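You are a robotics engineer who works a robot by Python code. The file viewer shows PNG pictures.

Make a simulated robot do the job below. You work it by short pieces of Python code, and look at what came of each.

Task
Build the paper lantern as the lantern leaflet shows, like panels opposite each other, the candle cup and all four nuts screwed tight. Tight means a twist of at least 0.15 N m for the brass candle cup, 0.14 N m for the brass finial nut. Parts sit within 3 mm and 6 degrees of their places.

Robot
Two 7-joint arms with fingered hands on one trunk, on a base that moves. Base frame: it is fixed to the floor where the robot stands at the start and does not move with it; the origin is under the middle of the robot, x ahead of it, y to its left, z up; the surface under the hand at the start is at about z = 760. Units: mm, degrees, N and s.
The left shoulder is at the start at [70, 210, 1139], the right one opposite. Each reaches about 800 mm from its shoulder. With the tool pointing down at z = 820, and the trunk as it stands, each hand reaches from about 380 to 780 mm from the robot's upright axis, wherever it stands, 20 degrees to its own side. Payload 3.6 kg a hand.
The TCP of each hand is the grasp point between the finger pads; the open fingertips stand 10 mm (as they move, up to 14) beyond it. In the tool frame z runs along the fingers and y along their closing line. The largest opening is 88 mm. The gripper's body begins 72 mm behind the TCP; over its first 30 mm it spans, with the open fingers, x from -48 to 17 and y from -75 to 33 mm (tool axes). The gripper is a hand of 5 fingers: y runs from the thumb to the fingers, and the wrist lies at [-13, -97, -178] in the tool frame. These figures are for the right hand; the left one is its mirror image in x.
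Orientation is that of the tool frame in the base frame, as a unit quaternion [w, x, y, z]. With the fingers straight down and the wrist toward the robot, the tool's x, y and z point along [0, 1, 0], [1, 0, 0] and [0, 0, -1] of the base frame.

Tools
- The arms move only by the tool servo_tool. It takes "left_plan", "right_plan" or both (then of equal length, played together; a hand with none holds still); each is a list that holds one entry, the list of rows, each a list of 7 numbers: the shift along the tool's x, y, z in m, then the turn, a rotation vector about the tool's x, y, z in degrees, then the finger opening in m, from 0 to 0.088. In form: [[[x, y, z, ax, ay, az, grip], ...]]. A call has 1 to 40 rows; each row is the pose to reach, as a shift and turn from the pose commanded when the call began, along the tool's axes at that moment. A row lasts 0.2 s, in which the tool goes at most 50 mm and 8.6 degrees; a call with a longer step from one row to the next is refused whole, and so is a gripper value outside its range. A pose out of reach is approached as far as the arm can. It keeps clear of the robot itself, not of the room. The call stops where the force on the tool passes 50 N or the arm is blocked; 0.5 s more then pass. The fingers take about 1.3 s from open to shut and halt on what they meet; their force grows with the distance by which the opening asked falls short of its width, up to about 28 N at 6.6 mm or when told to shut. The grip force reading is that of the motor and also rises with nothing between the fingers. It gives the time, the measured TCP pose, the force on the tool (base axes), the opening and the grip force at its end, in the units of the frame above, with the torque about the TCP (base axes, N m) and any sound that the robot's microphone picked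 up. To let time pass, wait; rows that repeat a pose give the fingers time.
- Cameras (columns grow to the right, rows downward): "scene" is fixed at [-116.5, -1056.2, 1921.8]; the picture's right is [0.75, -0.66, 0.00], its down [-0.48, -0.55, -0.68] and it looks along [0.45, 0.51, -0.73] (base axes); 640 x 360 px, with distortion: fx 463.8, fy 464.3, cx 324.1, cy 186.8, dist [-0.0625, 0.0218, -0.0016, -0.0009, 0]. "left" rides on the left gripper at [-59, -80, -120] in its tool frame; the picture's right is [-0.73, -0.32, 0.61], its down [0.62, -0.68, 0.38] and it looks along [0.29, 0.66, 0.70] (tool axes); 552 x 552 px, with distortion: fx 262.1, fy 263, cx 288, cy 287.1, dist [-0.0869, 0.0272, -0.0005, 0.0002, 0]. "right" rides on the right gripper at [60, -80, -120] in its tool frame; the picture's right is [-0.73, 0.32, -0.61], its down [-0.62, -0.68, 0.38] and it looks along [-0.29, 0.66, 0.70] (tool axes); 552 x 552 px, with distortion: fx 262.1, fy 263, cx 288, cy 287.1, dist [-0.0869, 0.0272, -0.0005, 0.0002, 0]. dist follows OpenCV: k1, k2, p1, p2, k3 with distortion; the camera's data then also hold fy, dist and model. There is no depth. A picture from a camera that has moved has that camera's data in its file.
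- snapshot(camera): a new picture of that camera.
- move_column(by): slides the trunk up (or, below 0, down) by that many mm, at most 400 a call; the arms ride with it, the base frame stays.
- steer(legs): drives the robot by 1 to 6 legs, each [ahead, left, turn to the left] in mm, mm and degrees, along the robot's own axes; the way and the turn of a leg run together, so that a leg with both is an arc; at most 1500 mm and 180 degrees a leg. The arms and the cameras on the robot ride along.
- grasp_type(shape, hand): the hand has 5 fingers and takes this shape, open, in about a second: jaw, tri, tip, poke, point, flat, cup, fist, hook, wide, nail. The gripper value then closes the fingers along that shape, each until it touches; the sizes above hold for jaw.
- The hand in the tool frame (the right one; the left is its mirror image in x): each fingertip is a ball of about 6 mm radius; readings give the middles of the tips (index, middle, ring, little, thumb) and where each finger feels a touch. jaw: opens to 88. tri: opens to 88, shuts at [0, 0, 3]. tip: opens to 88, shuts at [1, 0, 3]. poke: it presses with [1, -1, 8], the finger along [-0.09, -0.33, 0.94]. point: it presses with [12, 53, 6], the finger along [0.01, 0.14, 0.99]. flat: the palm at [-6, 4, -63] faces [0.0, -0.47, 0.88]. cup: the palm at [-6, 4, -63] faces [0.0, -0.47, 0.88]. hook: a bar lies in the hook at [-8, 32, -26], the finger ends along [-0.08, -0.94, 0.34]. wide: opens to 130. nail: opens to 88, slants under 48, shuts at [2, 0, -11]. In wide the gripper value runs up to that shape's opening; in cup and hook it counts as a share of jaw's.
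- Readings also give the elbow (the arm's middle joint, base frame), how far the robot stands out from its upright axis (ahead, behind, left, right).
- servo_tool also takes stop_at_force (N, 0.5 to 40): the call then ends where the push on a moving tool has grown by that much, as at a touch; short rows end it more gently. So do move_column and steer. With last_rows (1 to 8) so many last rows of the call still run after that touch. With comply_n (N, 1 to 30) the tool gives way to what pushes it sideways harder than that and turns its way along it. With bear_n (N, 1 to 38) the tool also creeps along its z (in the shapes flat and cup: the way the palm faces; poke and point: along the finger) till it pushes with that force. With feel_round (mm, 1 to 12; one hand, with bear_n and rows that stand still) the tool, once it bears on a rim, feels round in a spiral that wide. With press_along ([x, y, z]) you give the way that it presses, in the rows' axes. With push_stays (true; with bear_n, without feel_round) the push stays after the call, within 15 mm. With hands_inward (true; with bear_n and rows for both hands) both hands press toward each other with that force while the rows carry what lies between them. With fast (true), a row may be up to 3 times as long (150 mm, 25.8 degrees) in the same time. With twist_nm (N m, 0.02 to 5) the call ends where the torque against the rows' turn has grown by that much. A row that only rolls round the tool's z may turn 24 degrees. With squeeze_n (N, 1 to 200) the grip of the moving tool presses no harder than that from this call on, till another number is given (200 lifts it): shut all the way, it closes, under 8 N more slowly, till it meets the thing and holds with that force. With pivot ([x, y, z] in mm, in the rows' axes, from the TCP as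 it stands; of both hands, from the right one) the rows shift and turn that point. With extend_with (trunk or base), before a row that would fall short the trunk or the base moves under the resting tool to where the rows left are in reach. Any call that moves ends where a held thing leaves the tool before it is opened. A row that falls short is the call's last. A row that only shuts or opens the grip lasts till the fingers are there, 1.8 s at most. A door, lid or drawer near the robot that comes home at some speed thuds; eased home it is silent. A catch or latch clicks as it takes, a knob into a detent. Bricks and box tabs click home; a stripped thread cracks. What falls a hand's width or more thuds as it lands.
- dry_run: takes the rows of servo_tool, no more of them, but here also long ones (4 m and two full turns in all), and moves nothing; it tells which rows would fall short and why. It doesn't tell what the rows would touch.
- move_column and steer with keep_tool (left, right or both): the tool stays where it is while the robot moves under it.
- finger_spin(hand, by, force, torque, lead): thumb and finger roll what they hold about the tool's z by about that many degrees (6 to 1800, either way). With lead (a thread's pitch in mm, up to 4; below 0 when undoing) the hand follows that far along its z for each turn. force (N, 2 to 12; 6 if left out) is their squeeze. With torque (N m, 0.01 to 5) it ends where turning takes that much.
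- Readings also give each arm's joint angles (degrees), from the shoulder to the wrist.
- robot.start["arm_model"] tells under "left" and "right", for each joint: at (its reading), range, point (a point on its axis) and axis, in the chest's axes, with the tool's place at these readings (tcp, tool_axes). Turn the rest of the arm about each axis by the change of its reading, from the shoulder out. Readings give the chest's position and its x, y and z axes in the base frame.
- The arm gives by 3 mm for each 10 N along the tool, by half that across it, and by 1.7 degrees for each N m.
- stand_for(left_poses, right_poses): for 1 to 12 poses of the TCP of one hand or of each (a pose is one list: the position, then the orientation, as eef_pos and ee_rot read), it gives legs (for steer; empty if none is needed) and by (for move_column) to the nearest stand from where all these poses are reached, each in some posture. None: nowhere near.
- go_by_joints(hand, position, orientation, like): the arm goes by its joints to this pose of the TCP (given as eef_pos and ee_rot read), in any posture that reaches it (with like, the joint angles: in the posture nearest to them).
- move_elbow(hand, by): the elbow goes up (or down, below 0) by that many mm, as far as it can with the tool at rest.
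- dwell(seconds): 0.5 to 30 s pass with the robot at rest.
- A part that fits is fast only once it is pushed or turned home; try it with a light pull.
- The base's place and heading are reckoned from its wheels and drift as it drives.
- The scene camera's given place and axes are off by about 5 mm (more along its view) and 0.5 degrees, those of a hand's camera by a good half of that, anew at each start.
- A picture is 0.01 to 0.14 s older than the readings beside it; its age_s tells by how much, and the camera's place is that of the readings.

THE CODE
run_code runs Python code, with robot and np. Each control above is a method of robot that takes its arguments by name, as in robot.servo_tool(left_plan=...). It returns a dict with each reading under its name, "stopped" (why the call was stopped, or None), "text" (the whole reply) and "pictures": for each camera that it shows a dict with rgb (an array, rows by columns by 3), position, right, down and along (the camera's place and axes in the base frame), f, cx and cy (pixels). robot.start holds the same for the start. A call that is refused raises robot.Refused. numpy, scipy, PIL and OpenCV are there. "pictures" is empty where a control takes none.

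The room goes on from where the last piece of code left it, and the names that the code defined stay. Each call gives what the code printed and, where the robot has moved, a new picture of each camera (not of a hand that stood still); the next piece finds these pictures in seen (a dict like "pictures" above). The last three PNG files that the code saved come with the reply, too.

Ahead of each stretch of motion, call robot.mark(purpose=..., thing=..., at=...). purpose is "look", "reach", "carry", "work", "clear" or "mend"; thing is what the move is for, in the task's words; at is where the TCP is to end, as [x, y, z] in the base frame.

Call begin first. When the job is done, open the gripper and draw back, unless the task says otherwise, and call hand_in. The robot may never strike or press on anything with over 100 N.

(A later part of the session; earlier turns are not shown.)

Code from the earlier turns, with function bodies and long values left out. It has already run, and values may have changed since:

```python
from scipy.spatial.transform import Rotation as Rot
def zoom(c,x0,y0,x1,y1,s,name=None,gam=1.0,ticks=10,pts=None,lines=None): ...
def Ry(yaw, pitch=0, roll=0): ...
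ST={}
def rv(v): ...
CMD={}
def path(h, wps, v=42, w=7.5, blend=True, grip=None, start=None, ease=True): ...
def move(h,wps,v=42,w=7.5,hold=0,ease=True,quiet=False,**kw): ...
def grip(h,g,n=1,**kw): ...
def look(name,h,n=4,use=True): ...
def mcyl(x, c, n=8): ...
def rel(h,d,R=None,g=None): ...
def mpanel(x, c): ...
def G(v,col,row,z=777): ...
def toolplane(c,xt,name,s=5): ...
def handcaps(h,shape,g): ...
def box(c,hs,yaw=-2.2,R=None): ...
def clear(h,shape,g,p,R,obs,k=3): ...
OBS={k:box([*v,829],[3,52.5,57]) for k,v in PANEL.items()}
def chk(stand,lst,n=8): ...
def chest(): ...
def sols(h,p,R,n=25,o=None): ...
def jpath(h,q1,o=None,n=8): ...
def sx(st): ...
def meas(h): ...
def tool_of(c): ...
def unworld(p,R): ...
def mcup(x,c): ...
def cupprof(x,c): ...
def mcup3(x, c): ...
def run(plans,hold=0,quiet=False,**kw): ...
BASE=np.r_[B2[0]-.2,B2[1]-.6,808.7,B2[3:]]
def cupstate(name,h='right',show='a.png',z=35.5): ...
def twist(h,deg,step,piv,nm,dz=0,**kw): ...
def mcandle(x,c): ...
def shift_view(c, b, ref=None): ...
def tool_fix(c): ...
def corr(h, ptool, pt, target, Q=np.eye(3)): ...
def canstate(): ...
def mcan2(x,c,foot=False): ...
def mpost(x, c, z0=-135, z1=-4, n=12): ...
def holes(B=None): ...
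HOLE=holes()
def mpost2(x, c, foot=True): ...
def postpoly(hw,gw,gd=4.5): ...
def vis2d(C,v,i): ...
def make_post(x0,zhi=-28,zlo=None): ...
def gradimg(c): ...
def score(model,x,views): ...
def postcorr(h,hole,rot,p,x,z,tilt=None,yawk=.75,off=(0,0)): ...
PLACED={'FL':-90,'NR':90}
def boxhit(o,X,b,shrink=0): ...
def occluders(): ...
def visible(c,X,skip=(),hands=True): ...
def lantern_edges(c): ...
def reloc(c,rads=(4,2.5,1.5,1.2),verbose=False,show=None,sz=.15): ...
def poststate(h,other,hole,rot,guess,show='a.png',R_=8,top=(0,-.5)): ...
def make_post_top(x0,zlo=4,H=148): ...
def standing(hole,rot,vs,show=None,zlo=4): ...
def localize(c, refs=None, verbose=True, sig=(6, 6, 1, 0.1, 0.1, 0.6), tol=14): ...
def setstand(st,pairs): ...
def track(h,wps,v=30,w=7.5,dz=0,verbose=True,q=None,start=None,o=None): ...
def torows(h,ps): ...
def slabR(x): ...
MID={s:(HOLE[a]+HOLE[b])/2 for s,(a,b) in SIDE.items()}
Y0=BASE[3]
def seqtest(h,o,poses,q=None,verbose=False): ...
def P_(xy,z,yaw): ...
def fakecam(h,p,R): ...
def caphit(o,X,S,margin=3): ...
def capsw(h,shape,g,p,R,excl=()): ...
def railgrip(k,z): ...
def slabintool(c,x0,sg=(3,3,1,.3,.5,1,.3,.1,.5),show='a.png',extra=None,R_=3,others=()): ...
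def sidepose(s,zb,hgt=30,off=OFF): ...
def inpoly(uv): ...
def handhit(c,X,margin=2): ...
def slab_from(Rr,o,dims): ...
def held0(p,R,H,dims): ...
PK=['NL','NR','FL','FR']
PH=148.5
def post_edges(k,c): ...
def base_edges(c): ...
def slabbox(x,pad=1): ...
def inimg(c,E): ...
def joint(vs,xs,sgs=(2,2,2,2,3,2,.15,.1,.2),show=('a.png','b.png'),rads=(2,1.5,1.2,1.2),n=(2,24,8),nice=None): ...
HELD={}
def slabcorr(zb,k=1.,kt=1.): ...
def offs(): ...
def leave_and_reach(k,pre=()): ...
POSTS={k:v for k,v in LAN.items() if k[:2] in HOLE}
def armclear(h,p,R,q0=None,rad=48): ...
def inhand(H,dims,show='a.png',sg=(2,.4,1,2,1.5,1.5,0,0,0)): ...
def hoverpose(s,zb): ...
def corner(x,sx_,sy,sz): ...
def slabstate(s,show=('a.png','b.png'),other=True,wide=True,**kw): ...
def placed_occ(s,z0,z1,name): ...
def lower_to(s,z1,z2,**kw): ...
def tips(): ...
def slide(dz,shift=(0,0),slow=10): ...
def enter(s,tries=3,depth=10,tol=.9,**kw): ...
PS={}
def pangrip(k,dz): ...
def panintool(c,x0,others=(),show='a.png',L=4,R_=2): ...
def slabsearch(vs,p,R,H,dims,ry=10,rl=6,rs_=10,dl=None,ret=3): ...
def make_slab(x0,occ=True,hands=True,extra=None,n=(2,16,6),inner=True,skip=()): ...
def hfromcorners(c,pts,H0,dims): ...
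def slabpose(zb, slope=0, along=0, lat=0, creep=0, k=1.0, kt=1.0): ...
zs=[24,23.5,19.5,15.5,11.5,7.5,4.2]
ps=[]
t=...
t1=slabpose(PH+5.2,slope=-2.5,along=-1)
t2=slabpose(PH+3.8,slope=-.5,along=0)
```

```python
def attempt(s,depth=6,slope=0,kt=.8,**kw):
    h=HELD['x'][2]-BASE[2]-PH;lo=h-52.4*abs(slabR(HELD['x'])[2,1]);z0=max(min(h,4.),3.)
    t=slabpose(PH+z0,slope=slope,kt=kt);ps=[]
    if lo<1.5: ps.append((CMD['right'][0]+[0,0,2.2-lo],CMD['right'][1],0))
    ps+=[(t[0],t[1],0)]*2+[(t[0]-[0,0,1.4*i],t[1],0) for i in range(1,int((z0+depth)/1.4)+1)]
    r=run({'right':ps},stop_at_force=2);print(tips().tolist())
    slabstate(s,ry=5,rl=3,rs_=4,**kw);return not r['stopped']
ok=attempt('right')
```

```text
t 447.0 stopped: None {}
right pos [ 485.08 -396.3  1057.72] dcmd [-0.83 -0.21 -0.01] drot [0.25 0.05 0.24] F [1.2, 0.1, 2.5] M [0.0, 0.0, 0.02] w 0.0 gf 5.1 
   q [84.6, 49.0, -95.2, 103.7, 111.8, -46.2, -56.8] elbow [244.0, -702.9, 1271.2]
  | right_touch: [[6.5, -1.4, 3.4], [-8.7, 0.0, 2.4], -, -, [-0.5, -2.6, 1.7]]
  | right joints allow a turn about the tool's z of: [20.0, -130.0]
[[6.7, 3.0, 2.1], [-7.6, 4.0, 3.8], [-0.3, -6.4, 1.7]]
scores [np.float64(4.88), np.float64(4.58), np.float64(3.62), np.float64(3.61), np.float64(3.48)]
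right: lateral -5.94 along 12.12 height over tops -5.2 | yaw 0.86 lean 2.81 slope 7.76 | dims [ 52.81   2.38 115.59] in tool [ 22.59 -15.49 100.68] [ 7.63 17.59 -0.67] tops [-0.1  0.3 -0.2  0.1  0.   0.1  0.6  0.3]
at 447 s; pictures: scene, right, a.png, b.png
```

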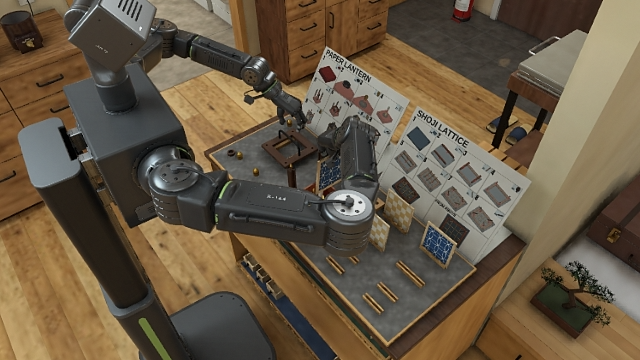

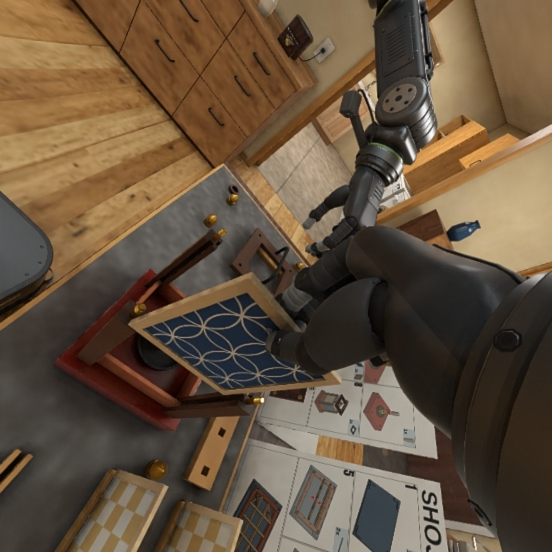

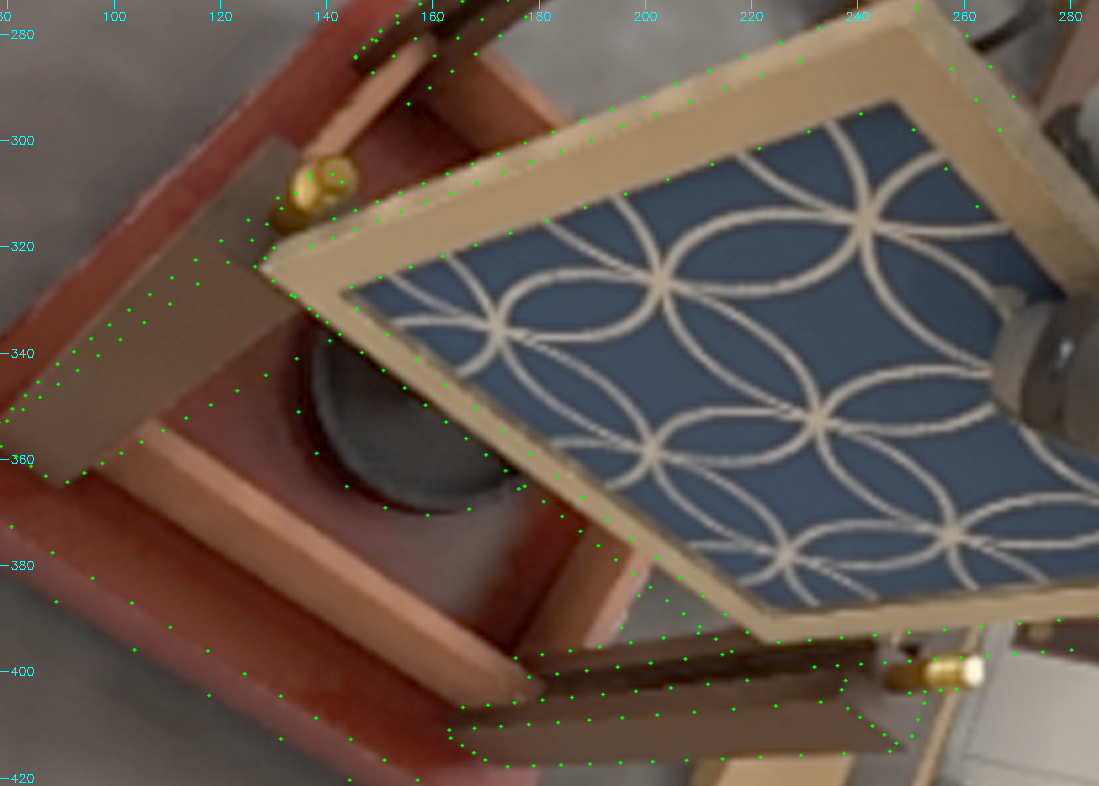

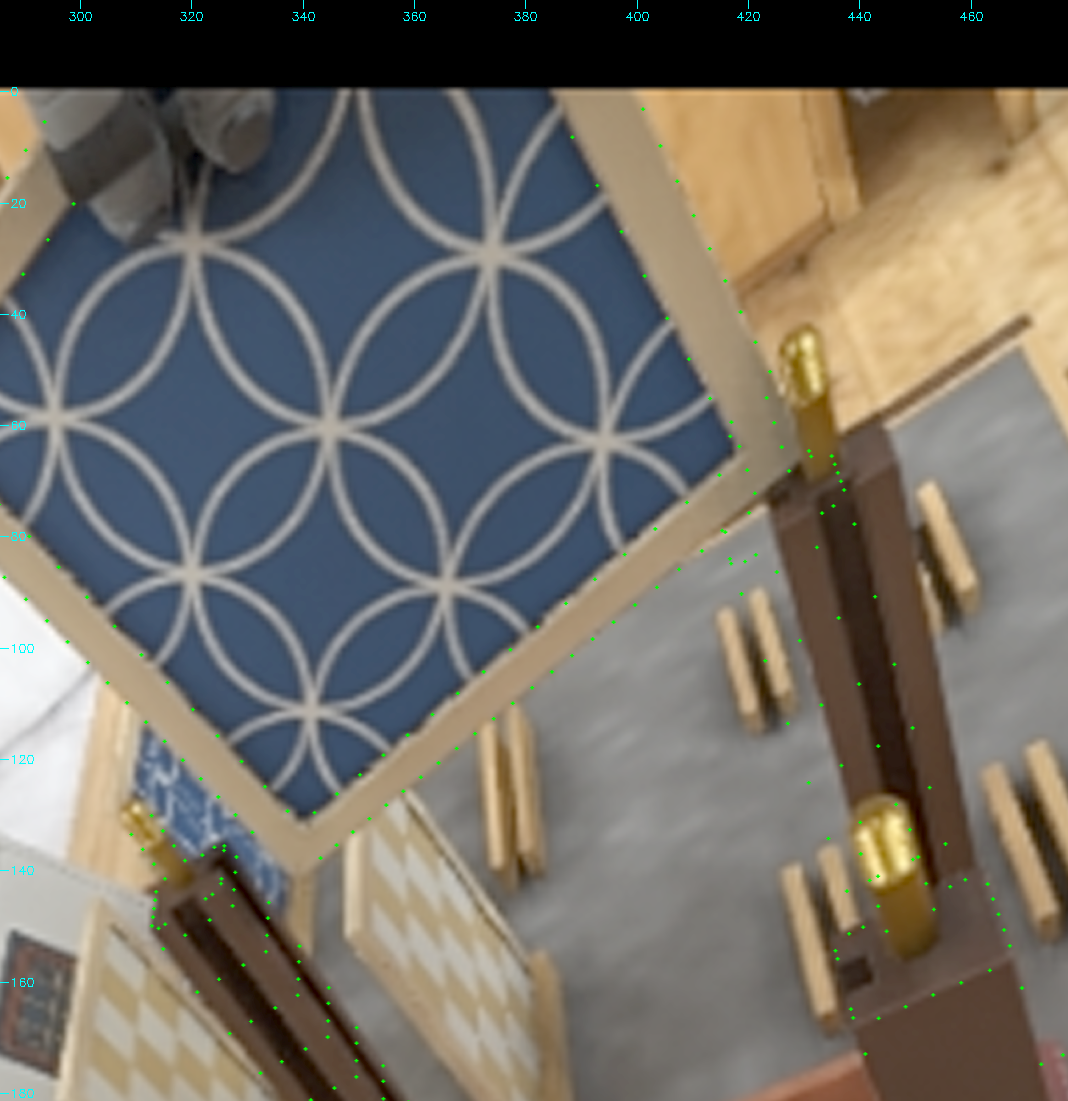

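```python
robot.mark(purpose='mend',thing='blue panel',at=list(map(float,CMD['right'][0]+[0,0,18])))
r=move('right',[rel('right',[2,0,6]),rel('right',[4,0,18])],v=3,ease=False);print(tips().tolist())
xs=slabstate('right',ry=5,rl=4,rs_=8)
for k in PK: standing(k,PLACED[k],HELD['vs'],zlo=36)
```

```text
t 449.0 stopped: None {}
right pos [ 489.98 -396.69 1076.22] dcmd [ 0.06 -0.6   0.49] drot [0.25 0.05 0.24] F [-0.4, -0.4, -0.7] M [-0.01, -0.04, -0.02] w 0.0 gf 4.4 
   q [86.1, 48.7, -93.8, 103.3, 112.8, -48.3, -55.9] elbow [243.8, -701.9, 1278.5]
  | right_touch: [[6.9, -1.2, 2.0], [-8.1, -0.7, 2.3], -, -, [0.1, -2.3, 2.2]]
  | right joints allow a turn about the tool's z of: [30.0, -130.0]
[[7.0, 4.0, 2.9], [-6.9, 4.6, 2.8], [-0.3, -5.6, 1.9]]
scores [np.float64(6.03), np.float64(6.03), np.float64(5.96), np.float64(5.96), np.float64(5.07)]
right: lateral -2.34 along 1.77 height over tops 12.4 | yaw 0.13 lean 1.58 slope 3.26 | dims [ 52.32   2.18 115.61] in tool [ 16.36 -12.42 102.34] [ 6.67 13.01  0.1 ] tops [-0.1  0.6 -0.1 -0.1 -0.   0.2  0.5 -0.1]
NL foot-hole [-0.28  0.28  0.  ] top [ -0.3   -0.64 148.23] yaw err -1.8
NR foot-hole [-0.63 -0.02  0.  ] top [  0.    -0.01 149.5 ] yaw err 0.8
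FL foot-hole [0.34 0.01 0.  ] top [  1.    -0.78 148.51] yaw err 1.5
FR foot-hole [ 0.3  -0.09  0.  ] top [  0.58  -0.26 149.08] yaw err -0.7
at 449 s; pictures: scene, right, a.png, b.png
```

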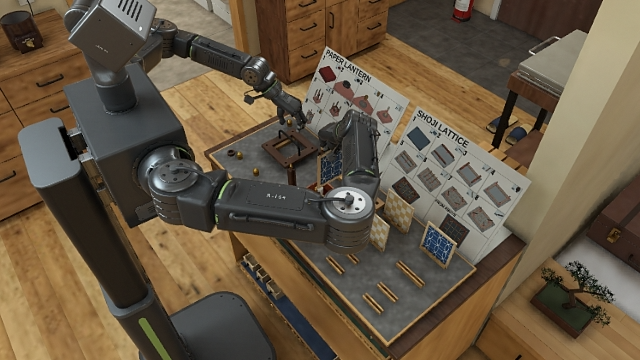

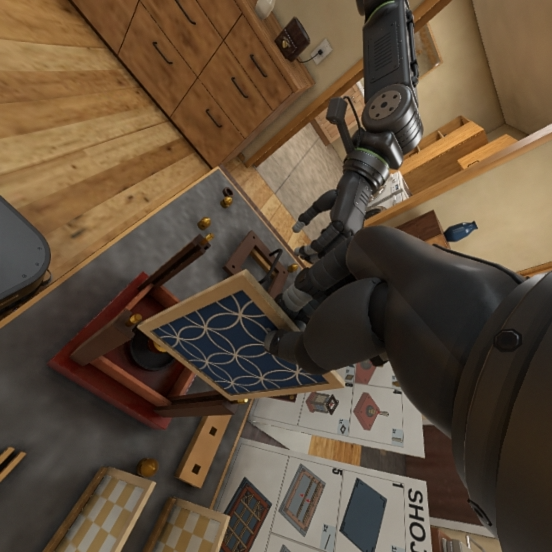

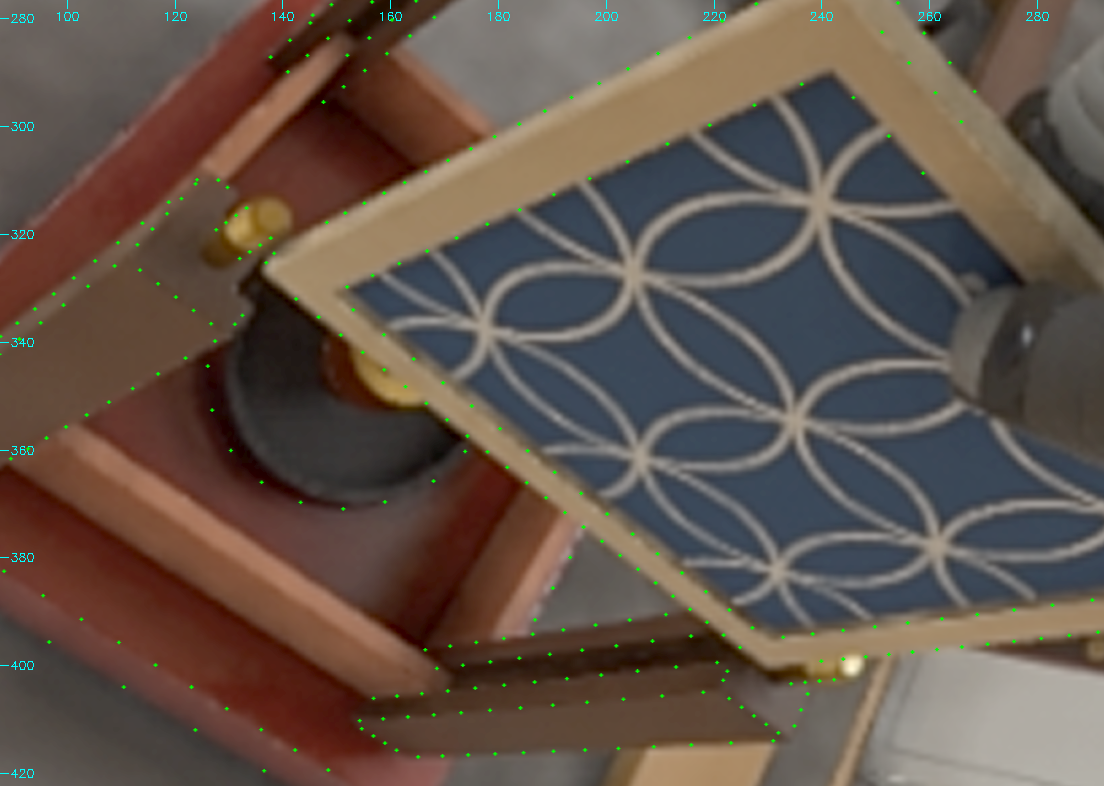

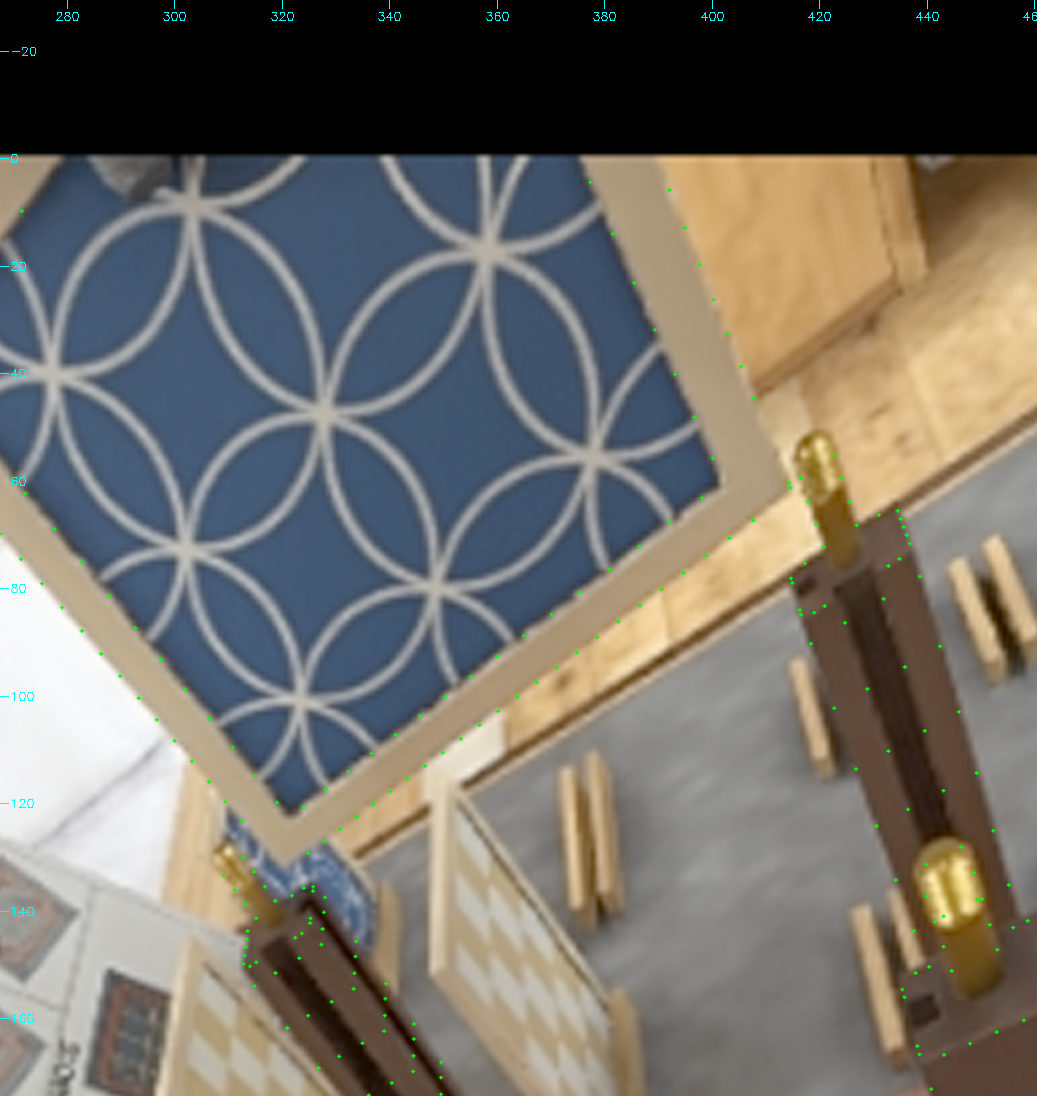

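```python
robot.mark(purpose='carry',thing='blue panel',at=list(map(float,MID['right']+[-5,0,137])))
def heights():
    xs=HELD['x'];h=xs[2]-BASE[2]-PH;d=52.4*abs(slabR(xs)[2,1]);return h,h-d,h+d
def align(s,tries=3,tol=.85,z=2.6,**kw):
    for i in range(tries+1):
        la,al,yw=offs();h,lo,hi=heights()
        if abs(la)+abs(yw)*.9<tol and abs(al)<1.0 and hi<4.6: return True
        if i==tries: return False
        t=slabpose(PH+z,kt=.8);far=np.linalg.norm(t[0]-CMD['right'][0])>4
        r=move('right',[t],v=3.5,w=2,ease=False,quiet=True);print('t',ST['time_s'],tips().tolist(),meas('right')[0]-CMD['right'][0])
        slabstate(s,ry=5,rl=3,rs_=4,**kw)
def dip(s,depth=2.,**kw):
    la,al,yw=offs();h,lo,hi=heights();d=-HELD['Rg']@[la,al,0]*.6;p0,R0c=CMD['right']
    r=run({'right':[(p0+d+[0,0,-(hi+depth)*f],R0c,0) for f in(.5,1)]},stop_at_force=2);print(tips().tolist())
    slabstate(s,ry=4,rl=3,rs_=4,**kw)
ok=align('right');print(ok)
if ok: dip('right')
```

```text
t 450.1 [[7.0, 4.0, 2.9], [-6.9, 4.6, 2.8], [-0.3, -5.6, 1.9]] [-0.07  0.62 -1.38]
scores [np.float64(5.88), np.float64(5.87), np.float64(5.87), np.float64(5.71), np.float64(5.68)]
right: lateral -1.23 along 0.09 height over tops 2.6 | yaw -0.03 lean 0.87 slope 0.69 | dims [ 52.29   2.18 115.5 ] in tool [ 16.29 -12.69 102.19] [ 6.81 13.04 -0.14] tops [-0.1  0.5 -0.1  0.   0.   0.   0.4  0.2]
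t 450.8 [[7.0, 4.0, 2.9], [-6.9, 4.6, 2.8], [-0.3, -5.6, 1.9]] [-0.45 -0.68 -1.32]
scores [np.float64(5.89), np.float64(5.88), np.float64(5.88), np.float64(5.68), np.float64(5.66)]
right: lateral 0.40 along 0.46 height over tops 2.6 | yaw 0.05 lean 0.22 slope 0.27 | dims [ 52.32   2.2  115.36] in tool [ 16.31 -12.81 101.89] [ 6.95 13.18 -0.18] tops [ 0.   0.6 -0.1  0.2 -0.1  0.1  0.5 -0. ]
True
t 451.8 stopped: None {}
right pos [ 486.68 -396.2  1060.92] dcmd [ 0.38 -0.03  0.02] drot [ 0.01  0.05 -0.06] F [1.1, 0.3, 0.3] M [0.03, 0.03, 0.03] w 0.0 gf 4.7 
   q [83.3, 50.9, -93.9, 106.1, 110.0, -43.3, -57.2] elbow [233.1, -709.1, 1266.8]
  | right_touch: [[7.2, -0.8, 1.2], [-7.8, -0.9, 2.9], -, -, [-0.2, -2.3, 1.3]]
  | right joints allow a turn about the tool's z of: [20.0, -140.0]
[[7.0, 4.0, 2.9], [-6.9, 4.6, 2.8], [-0.3, -5.6, 1.9]]
scores [np.float64(5.89), np.float64(5.74), np.float64(5.72), np.float64(5.7), np.float64(4.92)]
right: lateral 0.08 along 0.50 height over tops -1.5 | yaw 0.07 lean 0.17 slope 0.16 | dims [ 52.36   2.14 115.37] in tool [ 16.24 -12.86 102.05] [ 6.97 13.09 -0.15] tops [-0.   0.6 -0.1 -0.1 -0.1  0.2  0.6 -0.1]
at 452 s; pictures: scene, right, a.png, b.png
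```

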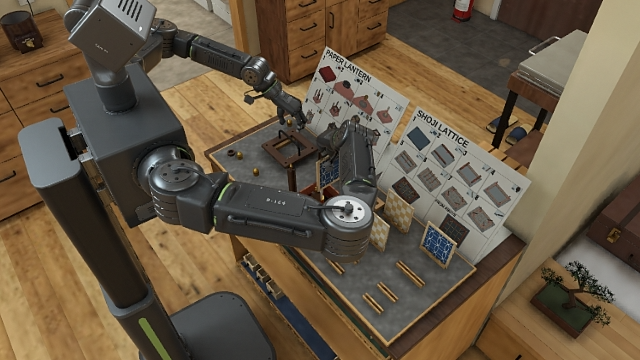

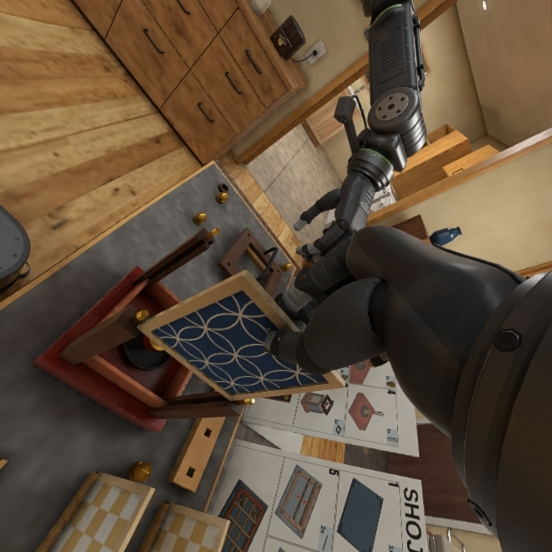

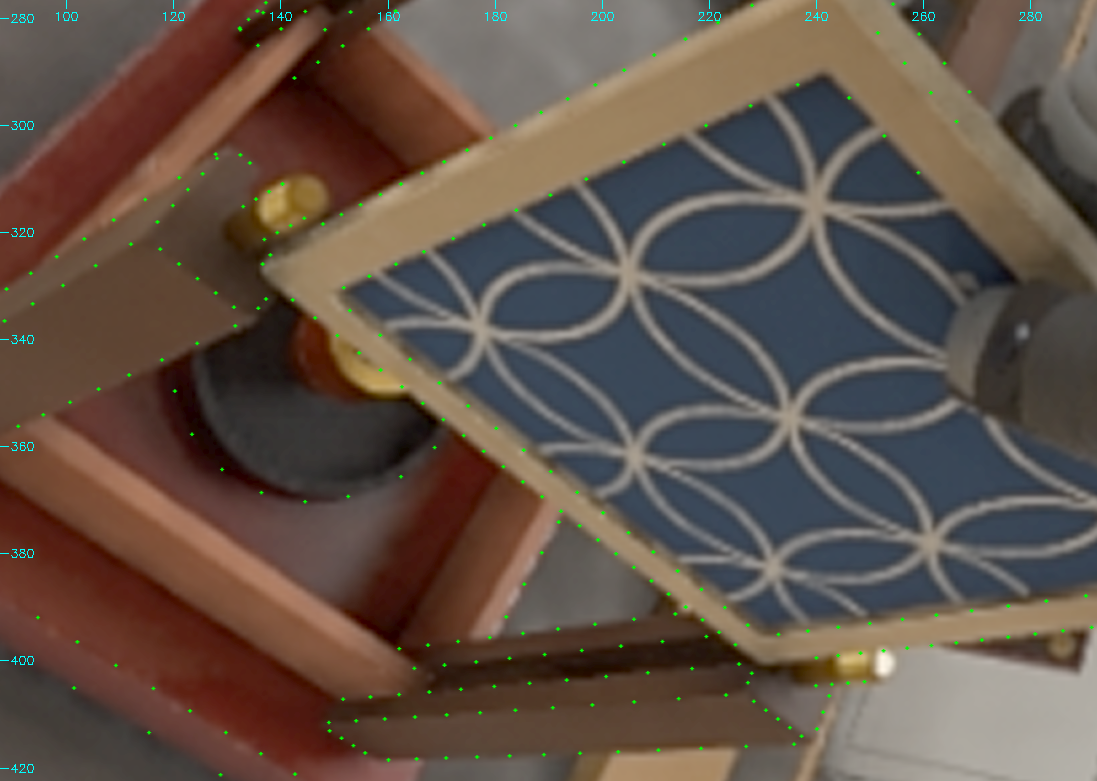

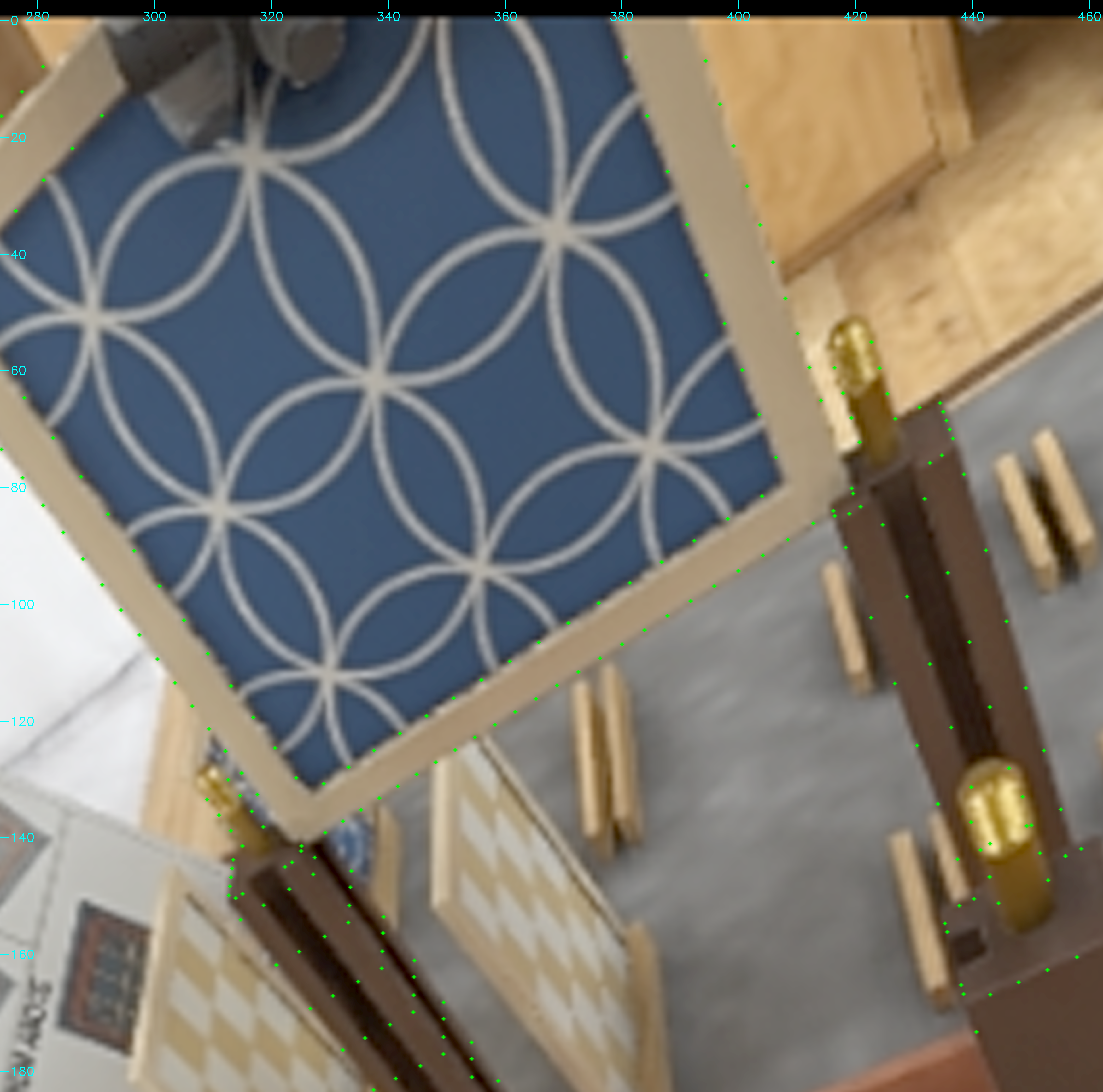

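```python
r=move('right',[rel('right',[.2,0,-6])],v=2,ease=False,stop_at_force=2)
xs=slabstate('right',ry=4,rl=3,rs_=4);h,lo,hi=heights()
pe=CMD['right'][0]+[0,0,-(PH+h-33)];print(clear('right','tri',14,pe,CMD['right'][1],POSTS,3))
def calm():
    t=np.array([HELD['tops'][k]-HOLE[k] for k in PK])[:,:2];return np.abs(t).max()<2 and abs(slabR(HELD['x'])[2,1])<.03
print(calm(),hi)
```

```text
t 453.3 stopped: None {}
right pos [ 485.59 -397.9  1054.02] dcmd [-0.91 -1.73 -0.88] drot [ 0.01  0.05 -0.06] F [-0.5, -1.0, -0.1] M [-0.02, 0.01, 0.01] w 0.0 gf 5.1 
   q [82.4, 50.9, -93.9, 105.8, 109.8, -42.8, -57.9] elbow [231.0, -705.9, 1263.8]
  | right_touch: [[7.3, -1.2, 1.2], [-7.9, -0.2, 3.5], -, -, [-0.4, -1.8, 2.0]]
  | right joints allow a turn about the tool's z of: [20.0, -150.0]
scores [np.float64(5.79), np.float64(5.61), np.float64(5.61), np.float64(5.59), np.float64(4.79)]
right: lateral -0.72 along 0.30 height over tops -8.5 | yaw 0.14 lean -0.01 slope 0.12 | dims [ 52.4    2.15 115.36] in tool [ 16.11 -12.65 102.1 ] [ 6.84 13.05 -0.19] tops [-0.   0.6 -0.1 -0.  -0.   0.2  0.7 -0.1]
[(26.4, 'NR', 'f0'), (27.1, 'FRs', 'f3'), (27.5, 'NRs', 'f0')]
True -8.352685929829745
at 453 s; pictures: scene, right, a.png, b.png
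```

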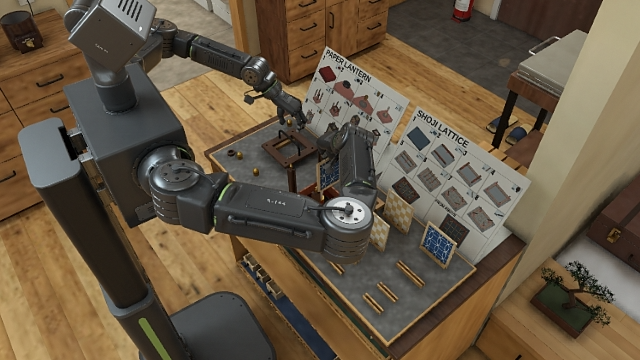

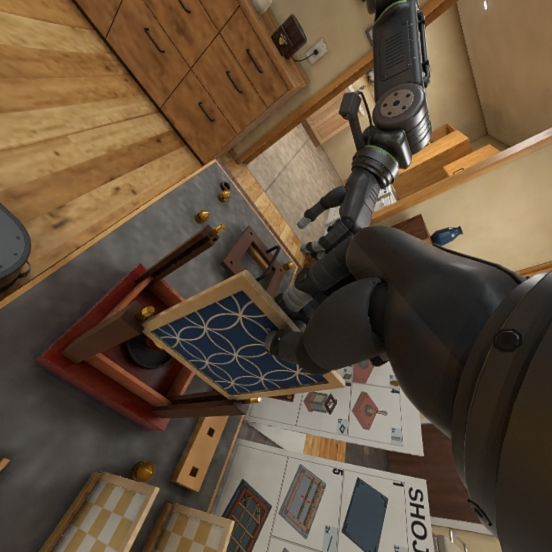

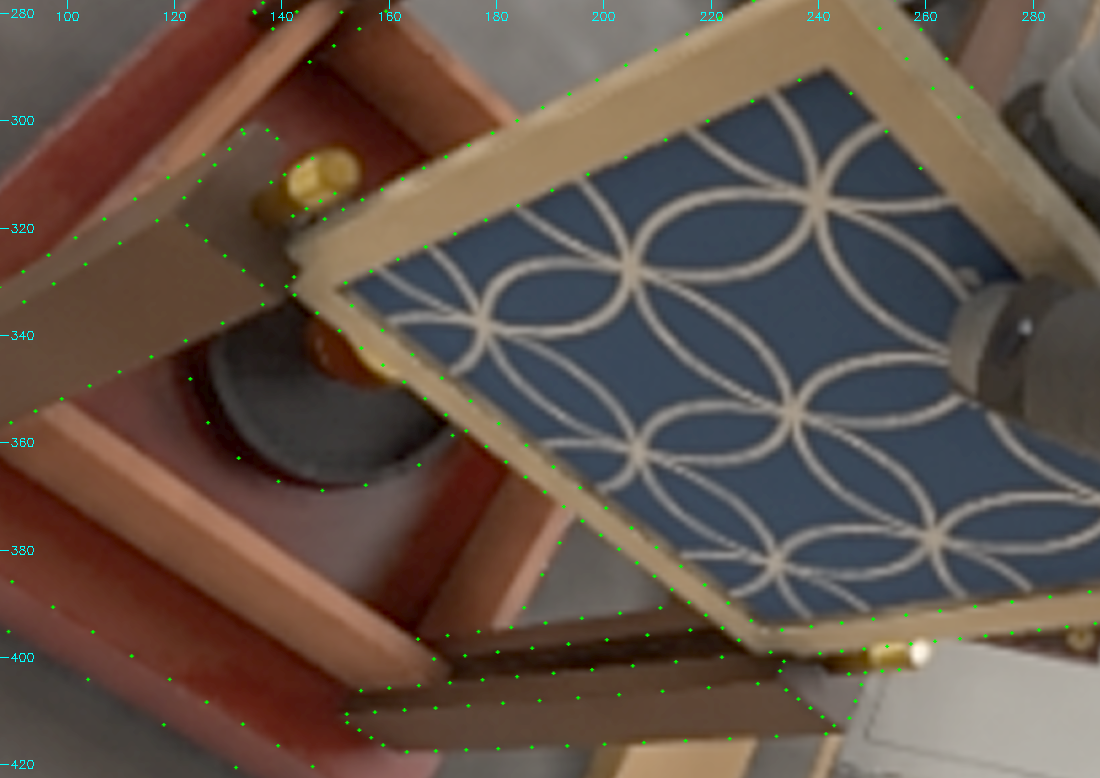

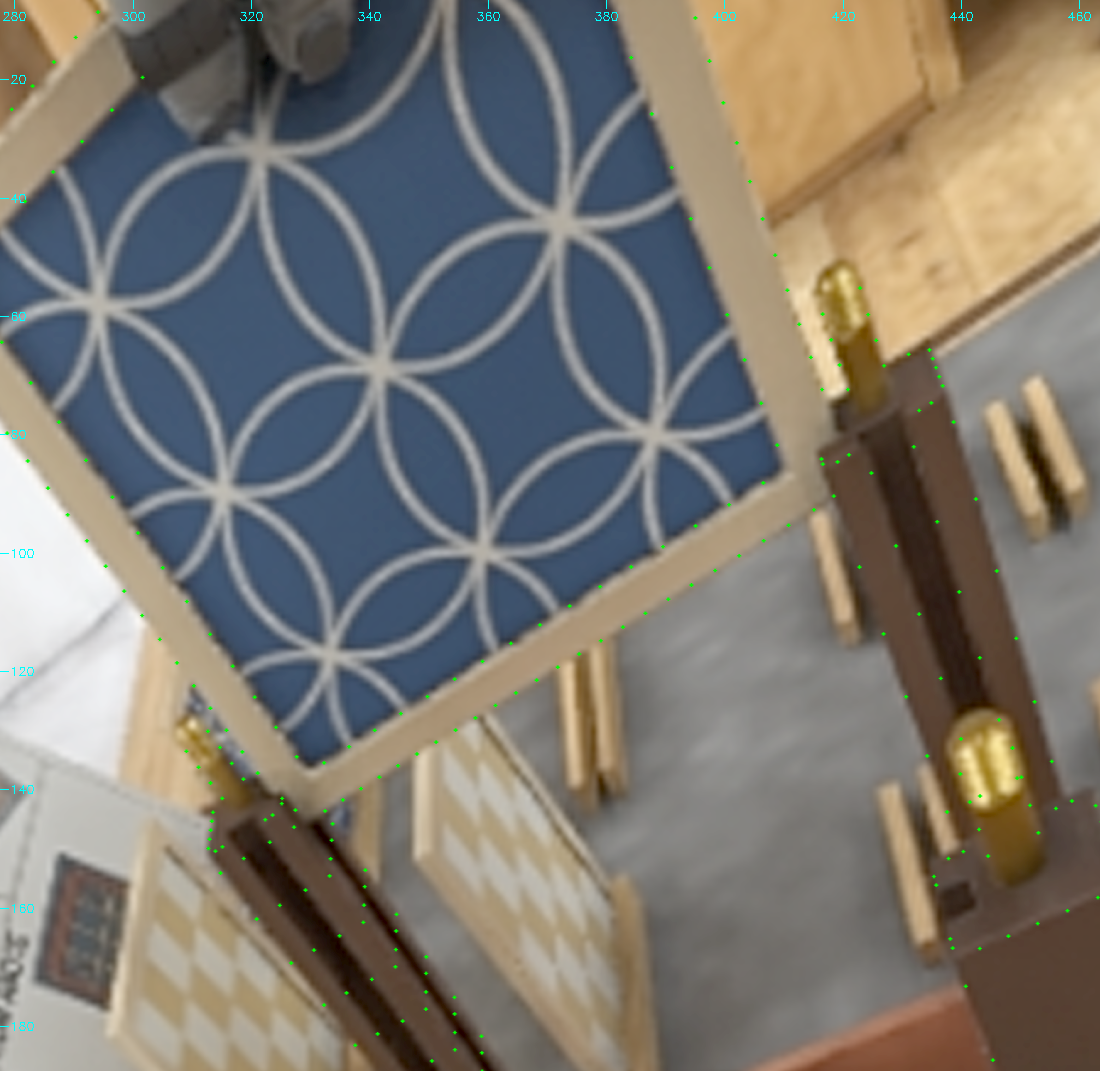

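```python
r=slide(PH+h-33,(0,.4),slow=8)
cL=reloc(look('L34','left',use=False));zoom(cL,280,20,520,330,4,'b.png',1.5,20);print(meas('right')[0][2]-BASE[2])
```

```text
t 458.1 stopped: None {}
right pos [ 486.99 -395.18  950.32] dcmd [ 0.49  0.58 -1.55] drot [ 0.01  0.17 -0.05] F [0.6, 0.6, 0.0] M [0.01, -0.01, 0.0] w 0.0 gf 5.0 
   q [71.2, 46.4, -97.4, 97.3, 108.8, -34.3, -68.2] elbow [240.4, -690.0, 1219.9]
  | right_touch: [[8.0, 0.3, 1.8], [-8.5, -0.7, 3.4], -, -, [1.3, -1.5, 1.9]]
  | right joints allow a turn about the tool's z of: [10.0, -160.0]
t 459.7 stopped: stopped in row 5 (right hand): the force on the tool changed by as much as was asked; the commanded pose now lies on the row's line, as far along as the tool got {}
right pos [ 486.1  -396.29  947.12] dcmd [-0.4  -0.52  0.  ] drot [ 0.01  0.17 -0.05] F [-0.1, 0.9, -0.9] M [-0.01, -0.02, 0.02] w 0.0 gf 4.8 
   q [70.5, 46.3, -97.1, 96.8, 108.7, -34.2, -68.8] elbow [239.0, -690.8, 1215.9]
  | right_touch: [[8.0, -1.7, 1.7], [-8.0, -1.2, 3.2], -, -, [-0.1, -2.5, 1.9]]
  | right joints allow a turn about the tool's z of: [10.0, -160.0]
  | stopped in row 5 (right hand): the force on the tool changed by as much as was asked; the commanded pose now lies on the row's line, as far along as the tool got
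138.42409763183855
at 460 s; pictures: scene, right, b.png
```

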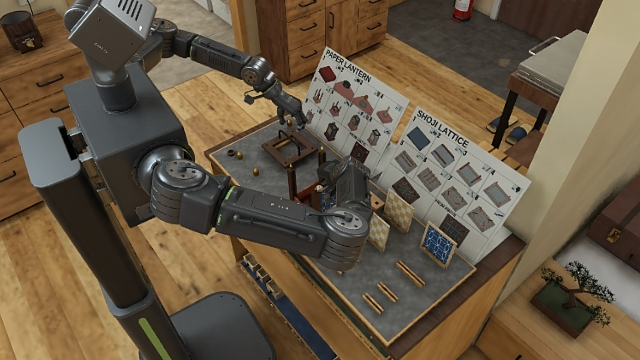

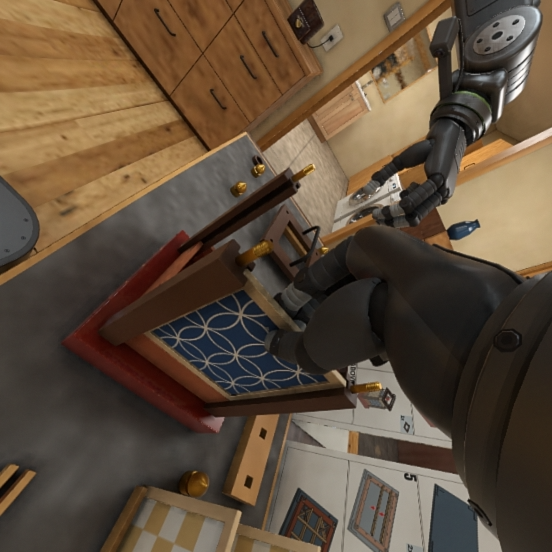

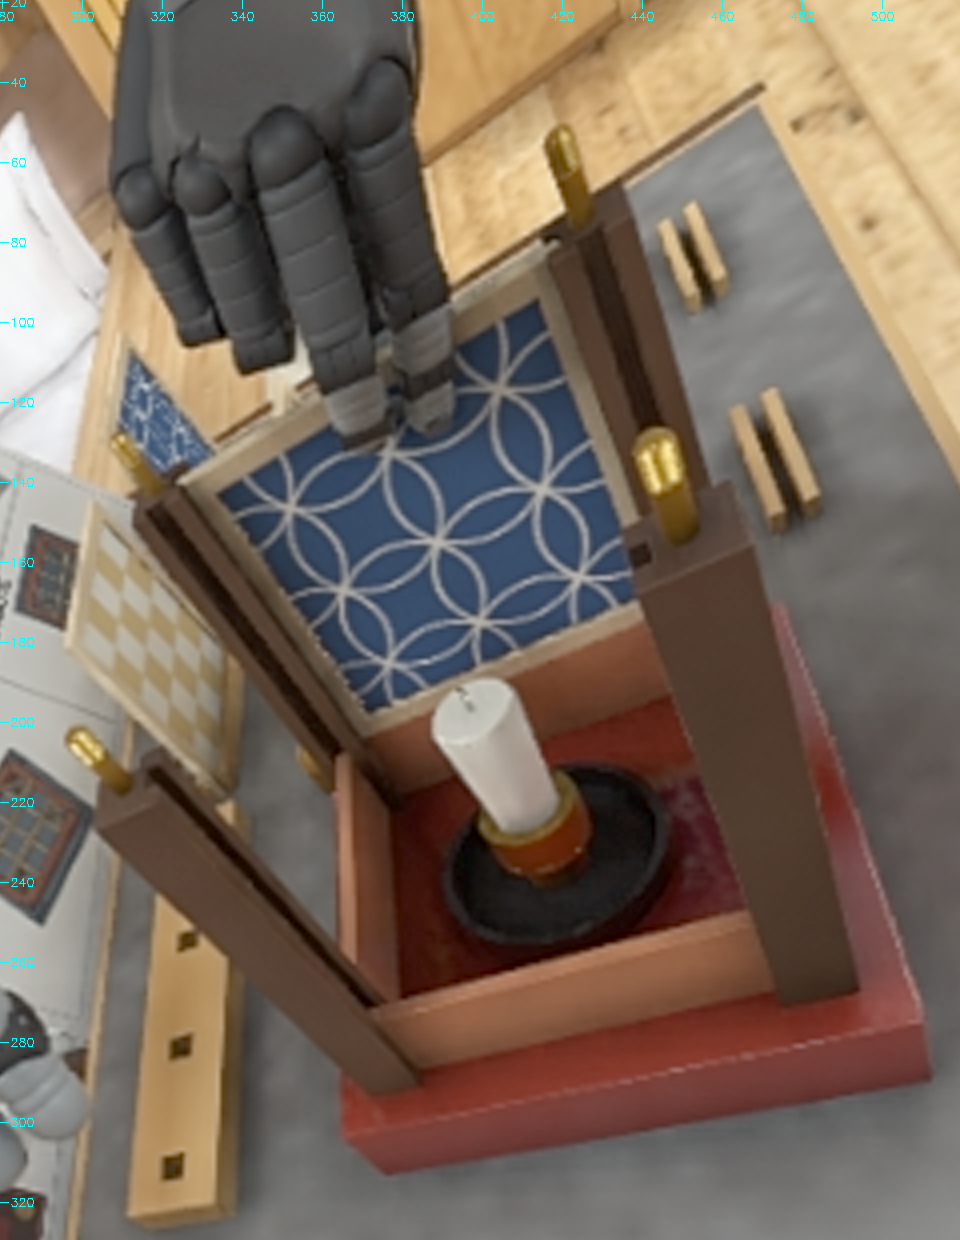

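```python
placed_occ('right',33,148,'p_right')
POFF=0
for k in PS: PS[k][[2,6,7,8]]=772.7,52.4,2.3,115.7
robot.mark(purpose='clear',thing='blue panel',at=list(map(float,CMD['right'][0]+[0,0,60])))
r=grip('right',15,squeeze_n=200)
r=move('right',[rel('right',[0,0,26])],v=9,ease=False,stop_at_force=3)
p0,R0c=CMD['right'];p,R=pangrip('Yf',24)
wr=[(p0+[0,-8,32],Ry(Y0+85,4,8),18),(np.array([560,-470,1008.]),Ry(Y0+45,2,4),20),(p+[-8,5,45],Ry(Y0+4),22),(p,R,22)]
print(track('right',wr,verbose=False),min(clear('right','tri',g_,pp,RR,{**POSTS,**OBS},1)[0] for pp,RR,g_ in path('right',wr,v=10)))
robot.mark(purpose='reach',thing='yellow panel',at=list(map(float,pangrip('Yf',-1)[0])))
if not r['stopped']:
    r=move('right',wr,v=26,w=7)
    cR=look('R33','right');cL=reloc(look('L35','left',use=False))
    x,tp=panintool(cR,PS['Yf'])
    zoom(cL,300,40,480,240,5.5,'b.png',1.3,20)
```

```text
t 461.3 stopped: None {}
right pos [ 487.1  -395.78  947.02] dcmd [ 0.59 -0.02 -0.1 ] drot [ 0.01  0.17 -0.05] F [0.5, 0.0, 0.1] M [0.0, -0.01, -0.03] w 15.3 gf 0.2 
   q [70.4, 46.3, -97.0, 96.6, 108.9, -34.3, -69.1] elbow [240.6, -692.6, 1217.0]
  | left_mean force: [-0.25, -0.03, 0.02]
  | right_mean force: [-0.21, -0.06, 0.12]
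  | right joints allow a turn about the tool's z of: [10.0, -160.0]
t 462.9 stopped: None {}
right pos [ 487.09 -396.49  974.62] dcmd [ 0.59 -0.72  1.5 ] drot [ 0.01  0.05 -0.06] F [0.7, -0.6, -0.6] M [0.0, -0.03, 0.03] w 15.3 gf 0.1 
   q [73.2, 47.8, -96.1, 99.7, 108.1, -36.4, -65.5] elbow [238.2, -695.5, 1226.3]
  | right joints allow a turn about the tool's z of: [10.0, -160.0]
(np.float64(0.0), np.float64(19.0), array([ 59,  31, -72,  62,  46, -46,  34])) (20.1, 'Yf', 'f0')
t 467.1 stopped: None {}
right pos [ 646.14 -532.89  912.83] dcmd [-1.09 -0.5   0.43] drot [ 0.   -0.17  0.05] F [-0.1, 0.3, 0.1] M [0.03, 0.01, 0.0] w 19.7 gf 0.3 
   q [80.6, 30.1, -115.5, 64.1, 61.1, -30.4, 54.5] elbow [304.2, -628.0, 1238.7]
  | right joints allow a turn about the tool's z of: [80.0, -10.0]
[ 642.63 -533.27  772.8     0.13    3.82   -2.26   52.46    2.29  115.73] top in tool [ 0.03  2.11 25.3 ] yaw rel 0.09
at 467 s; pictures: scene, right, a.png, b.png
```

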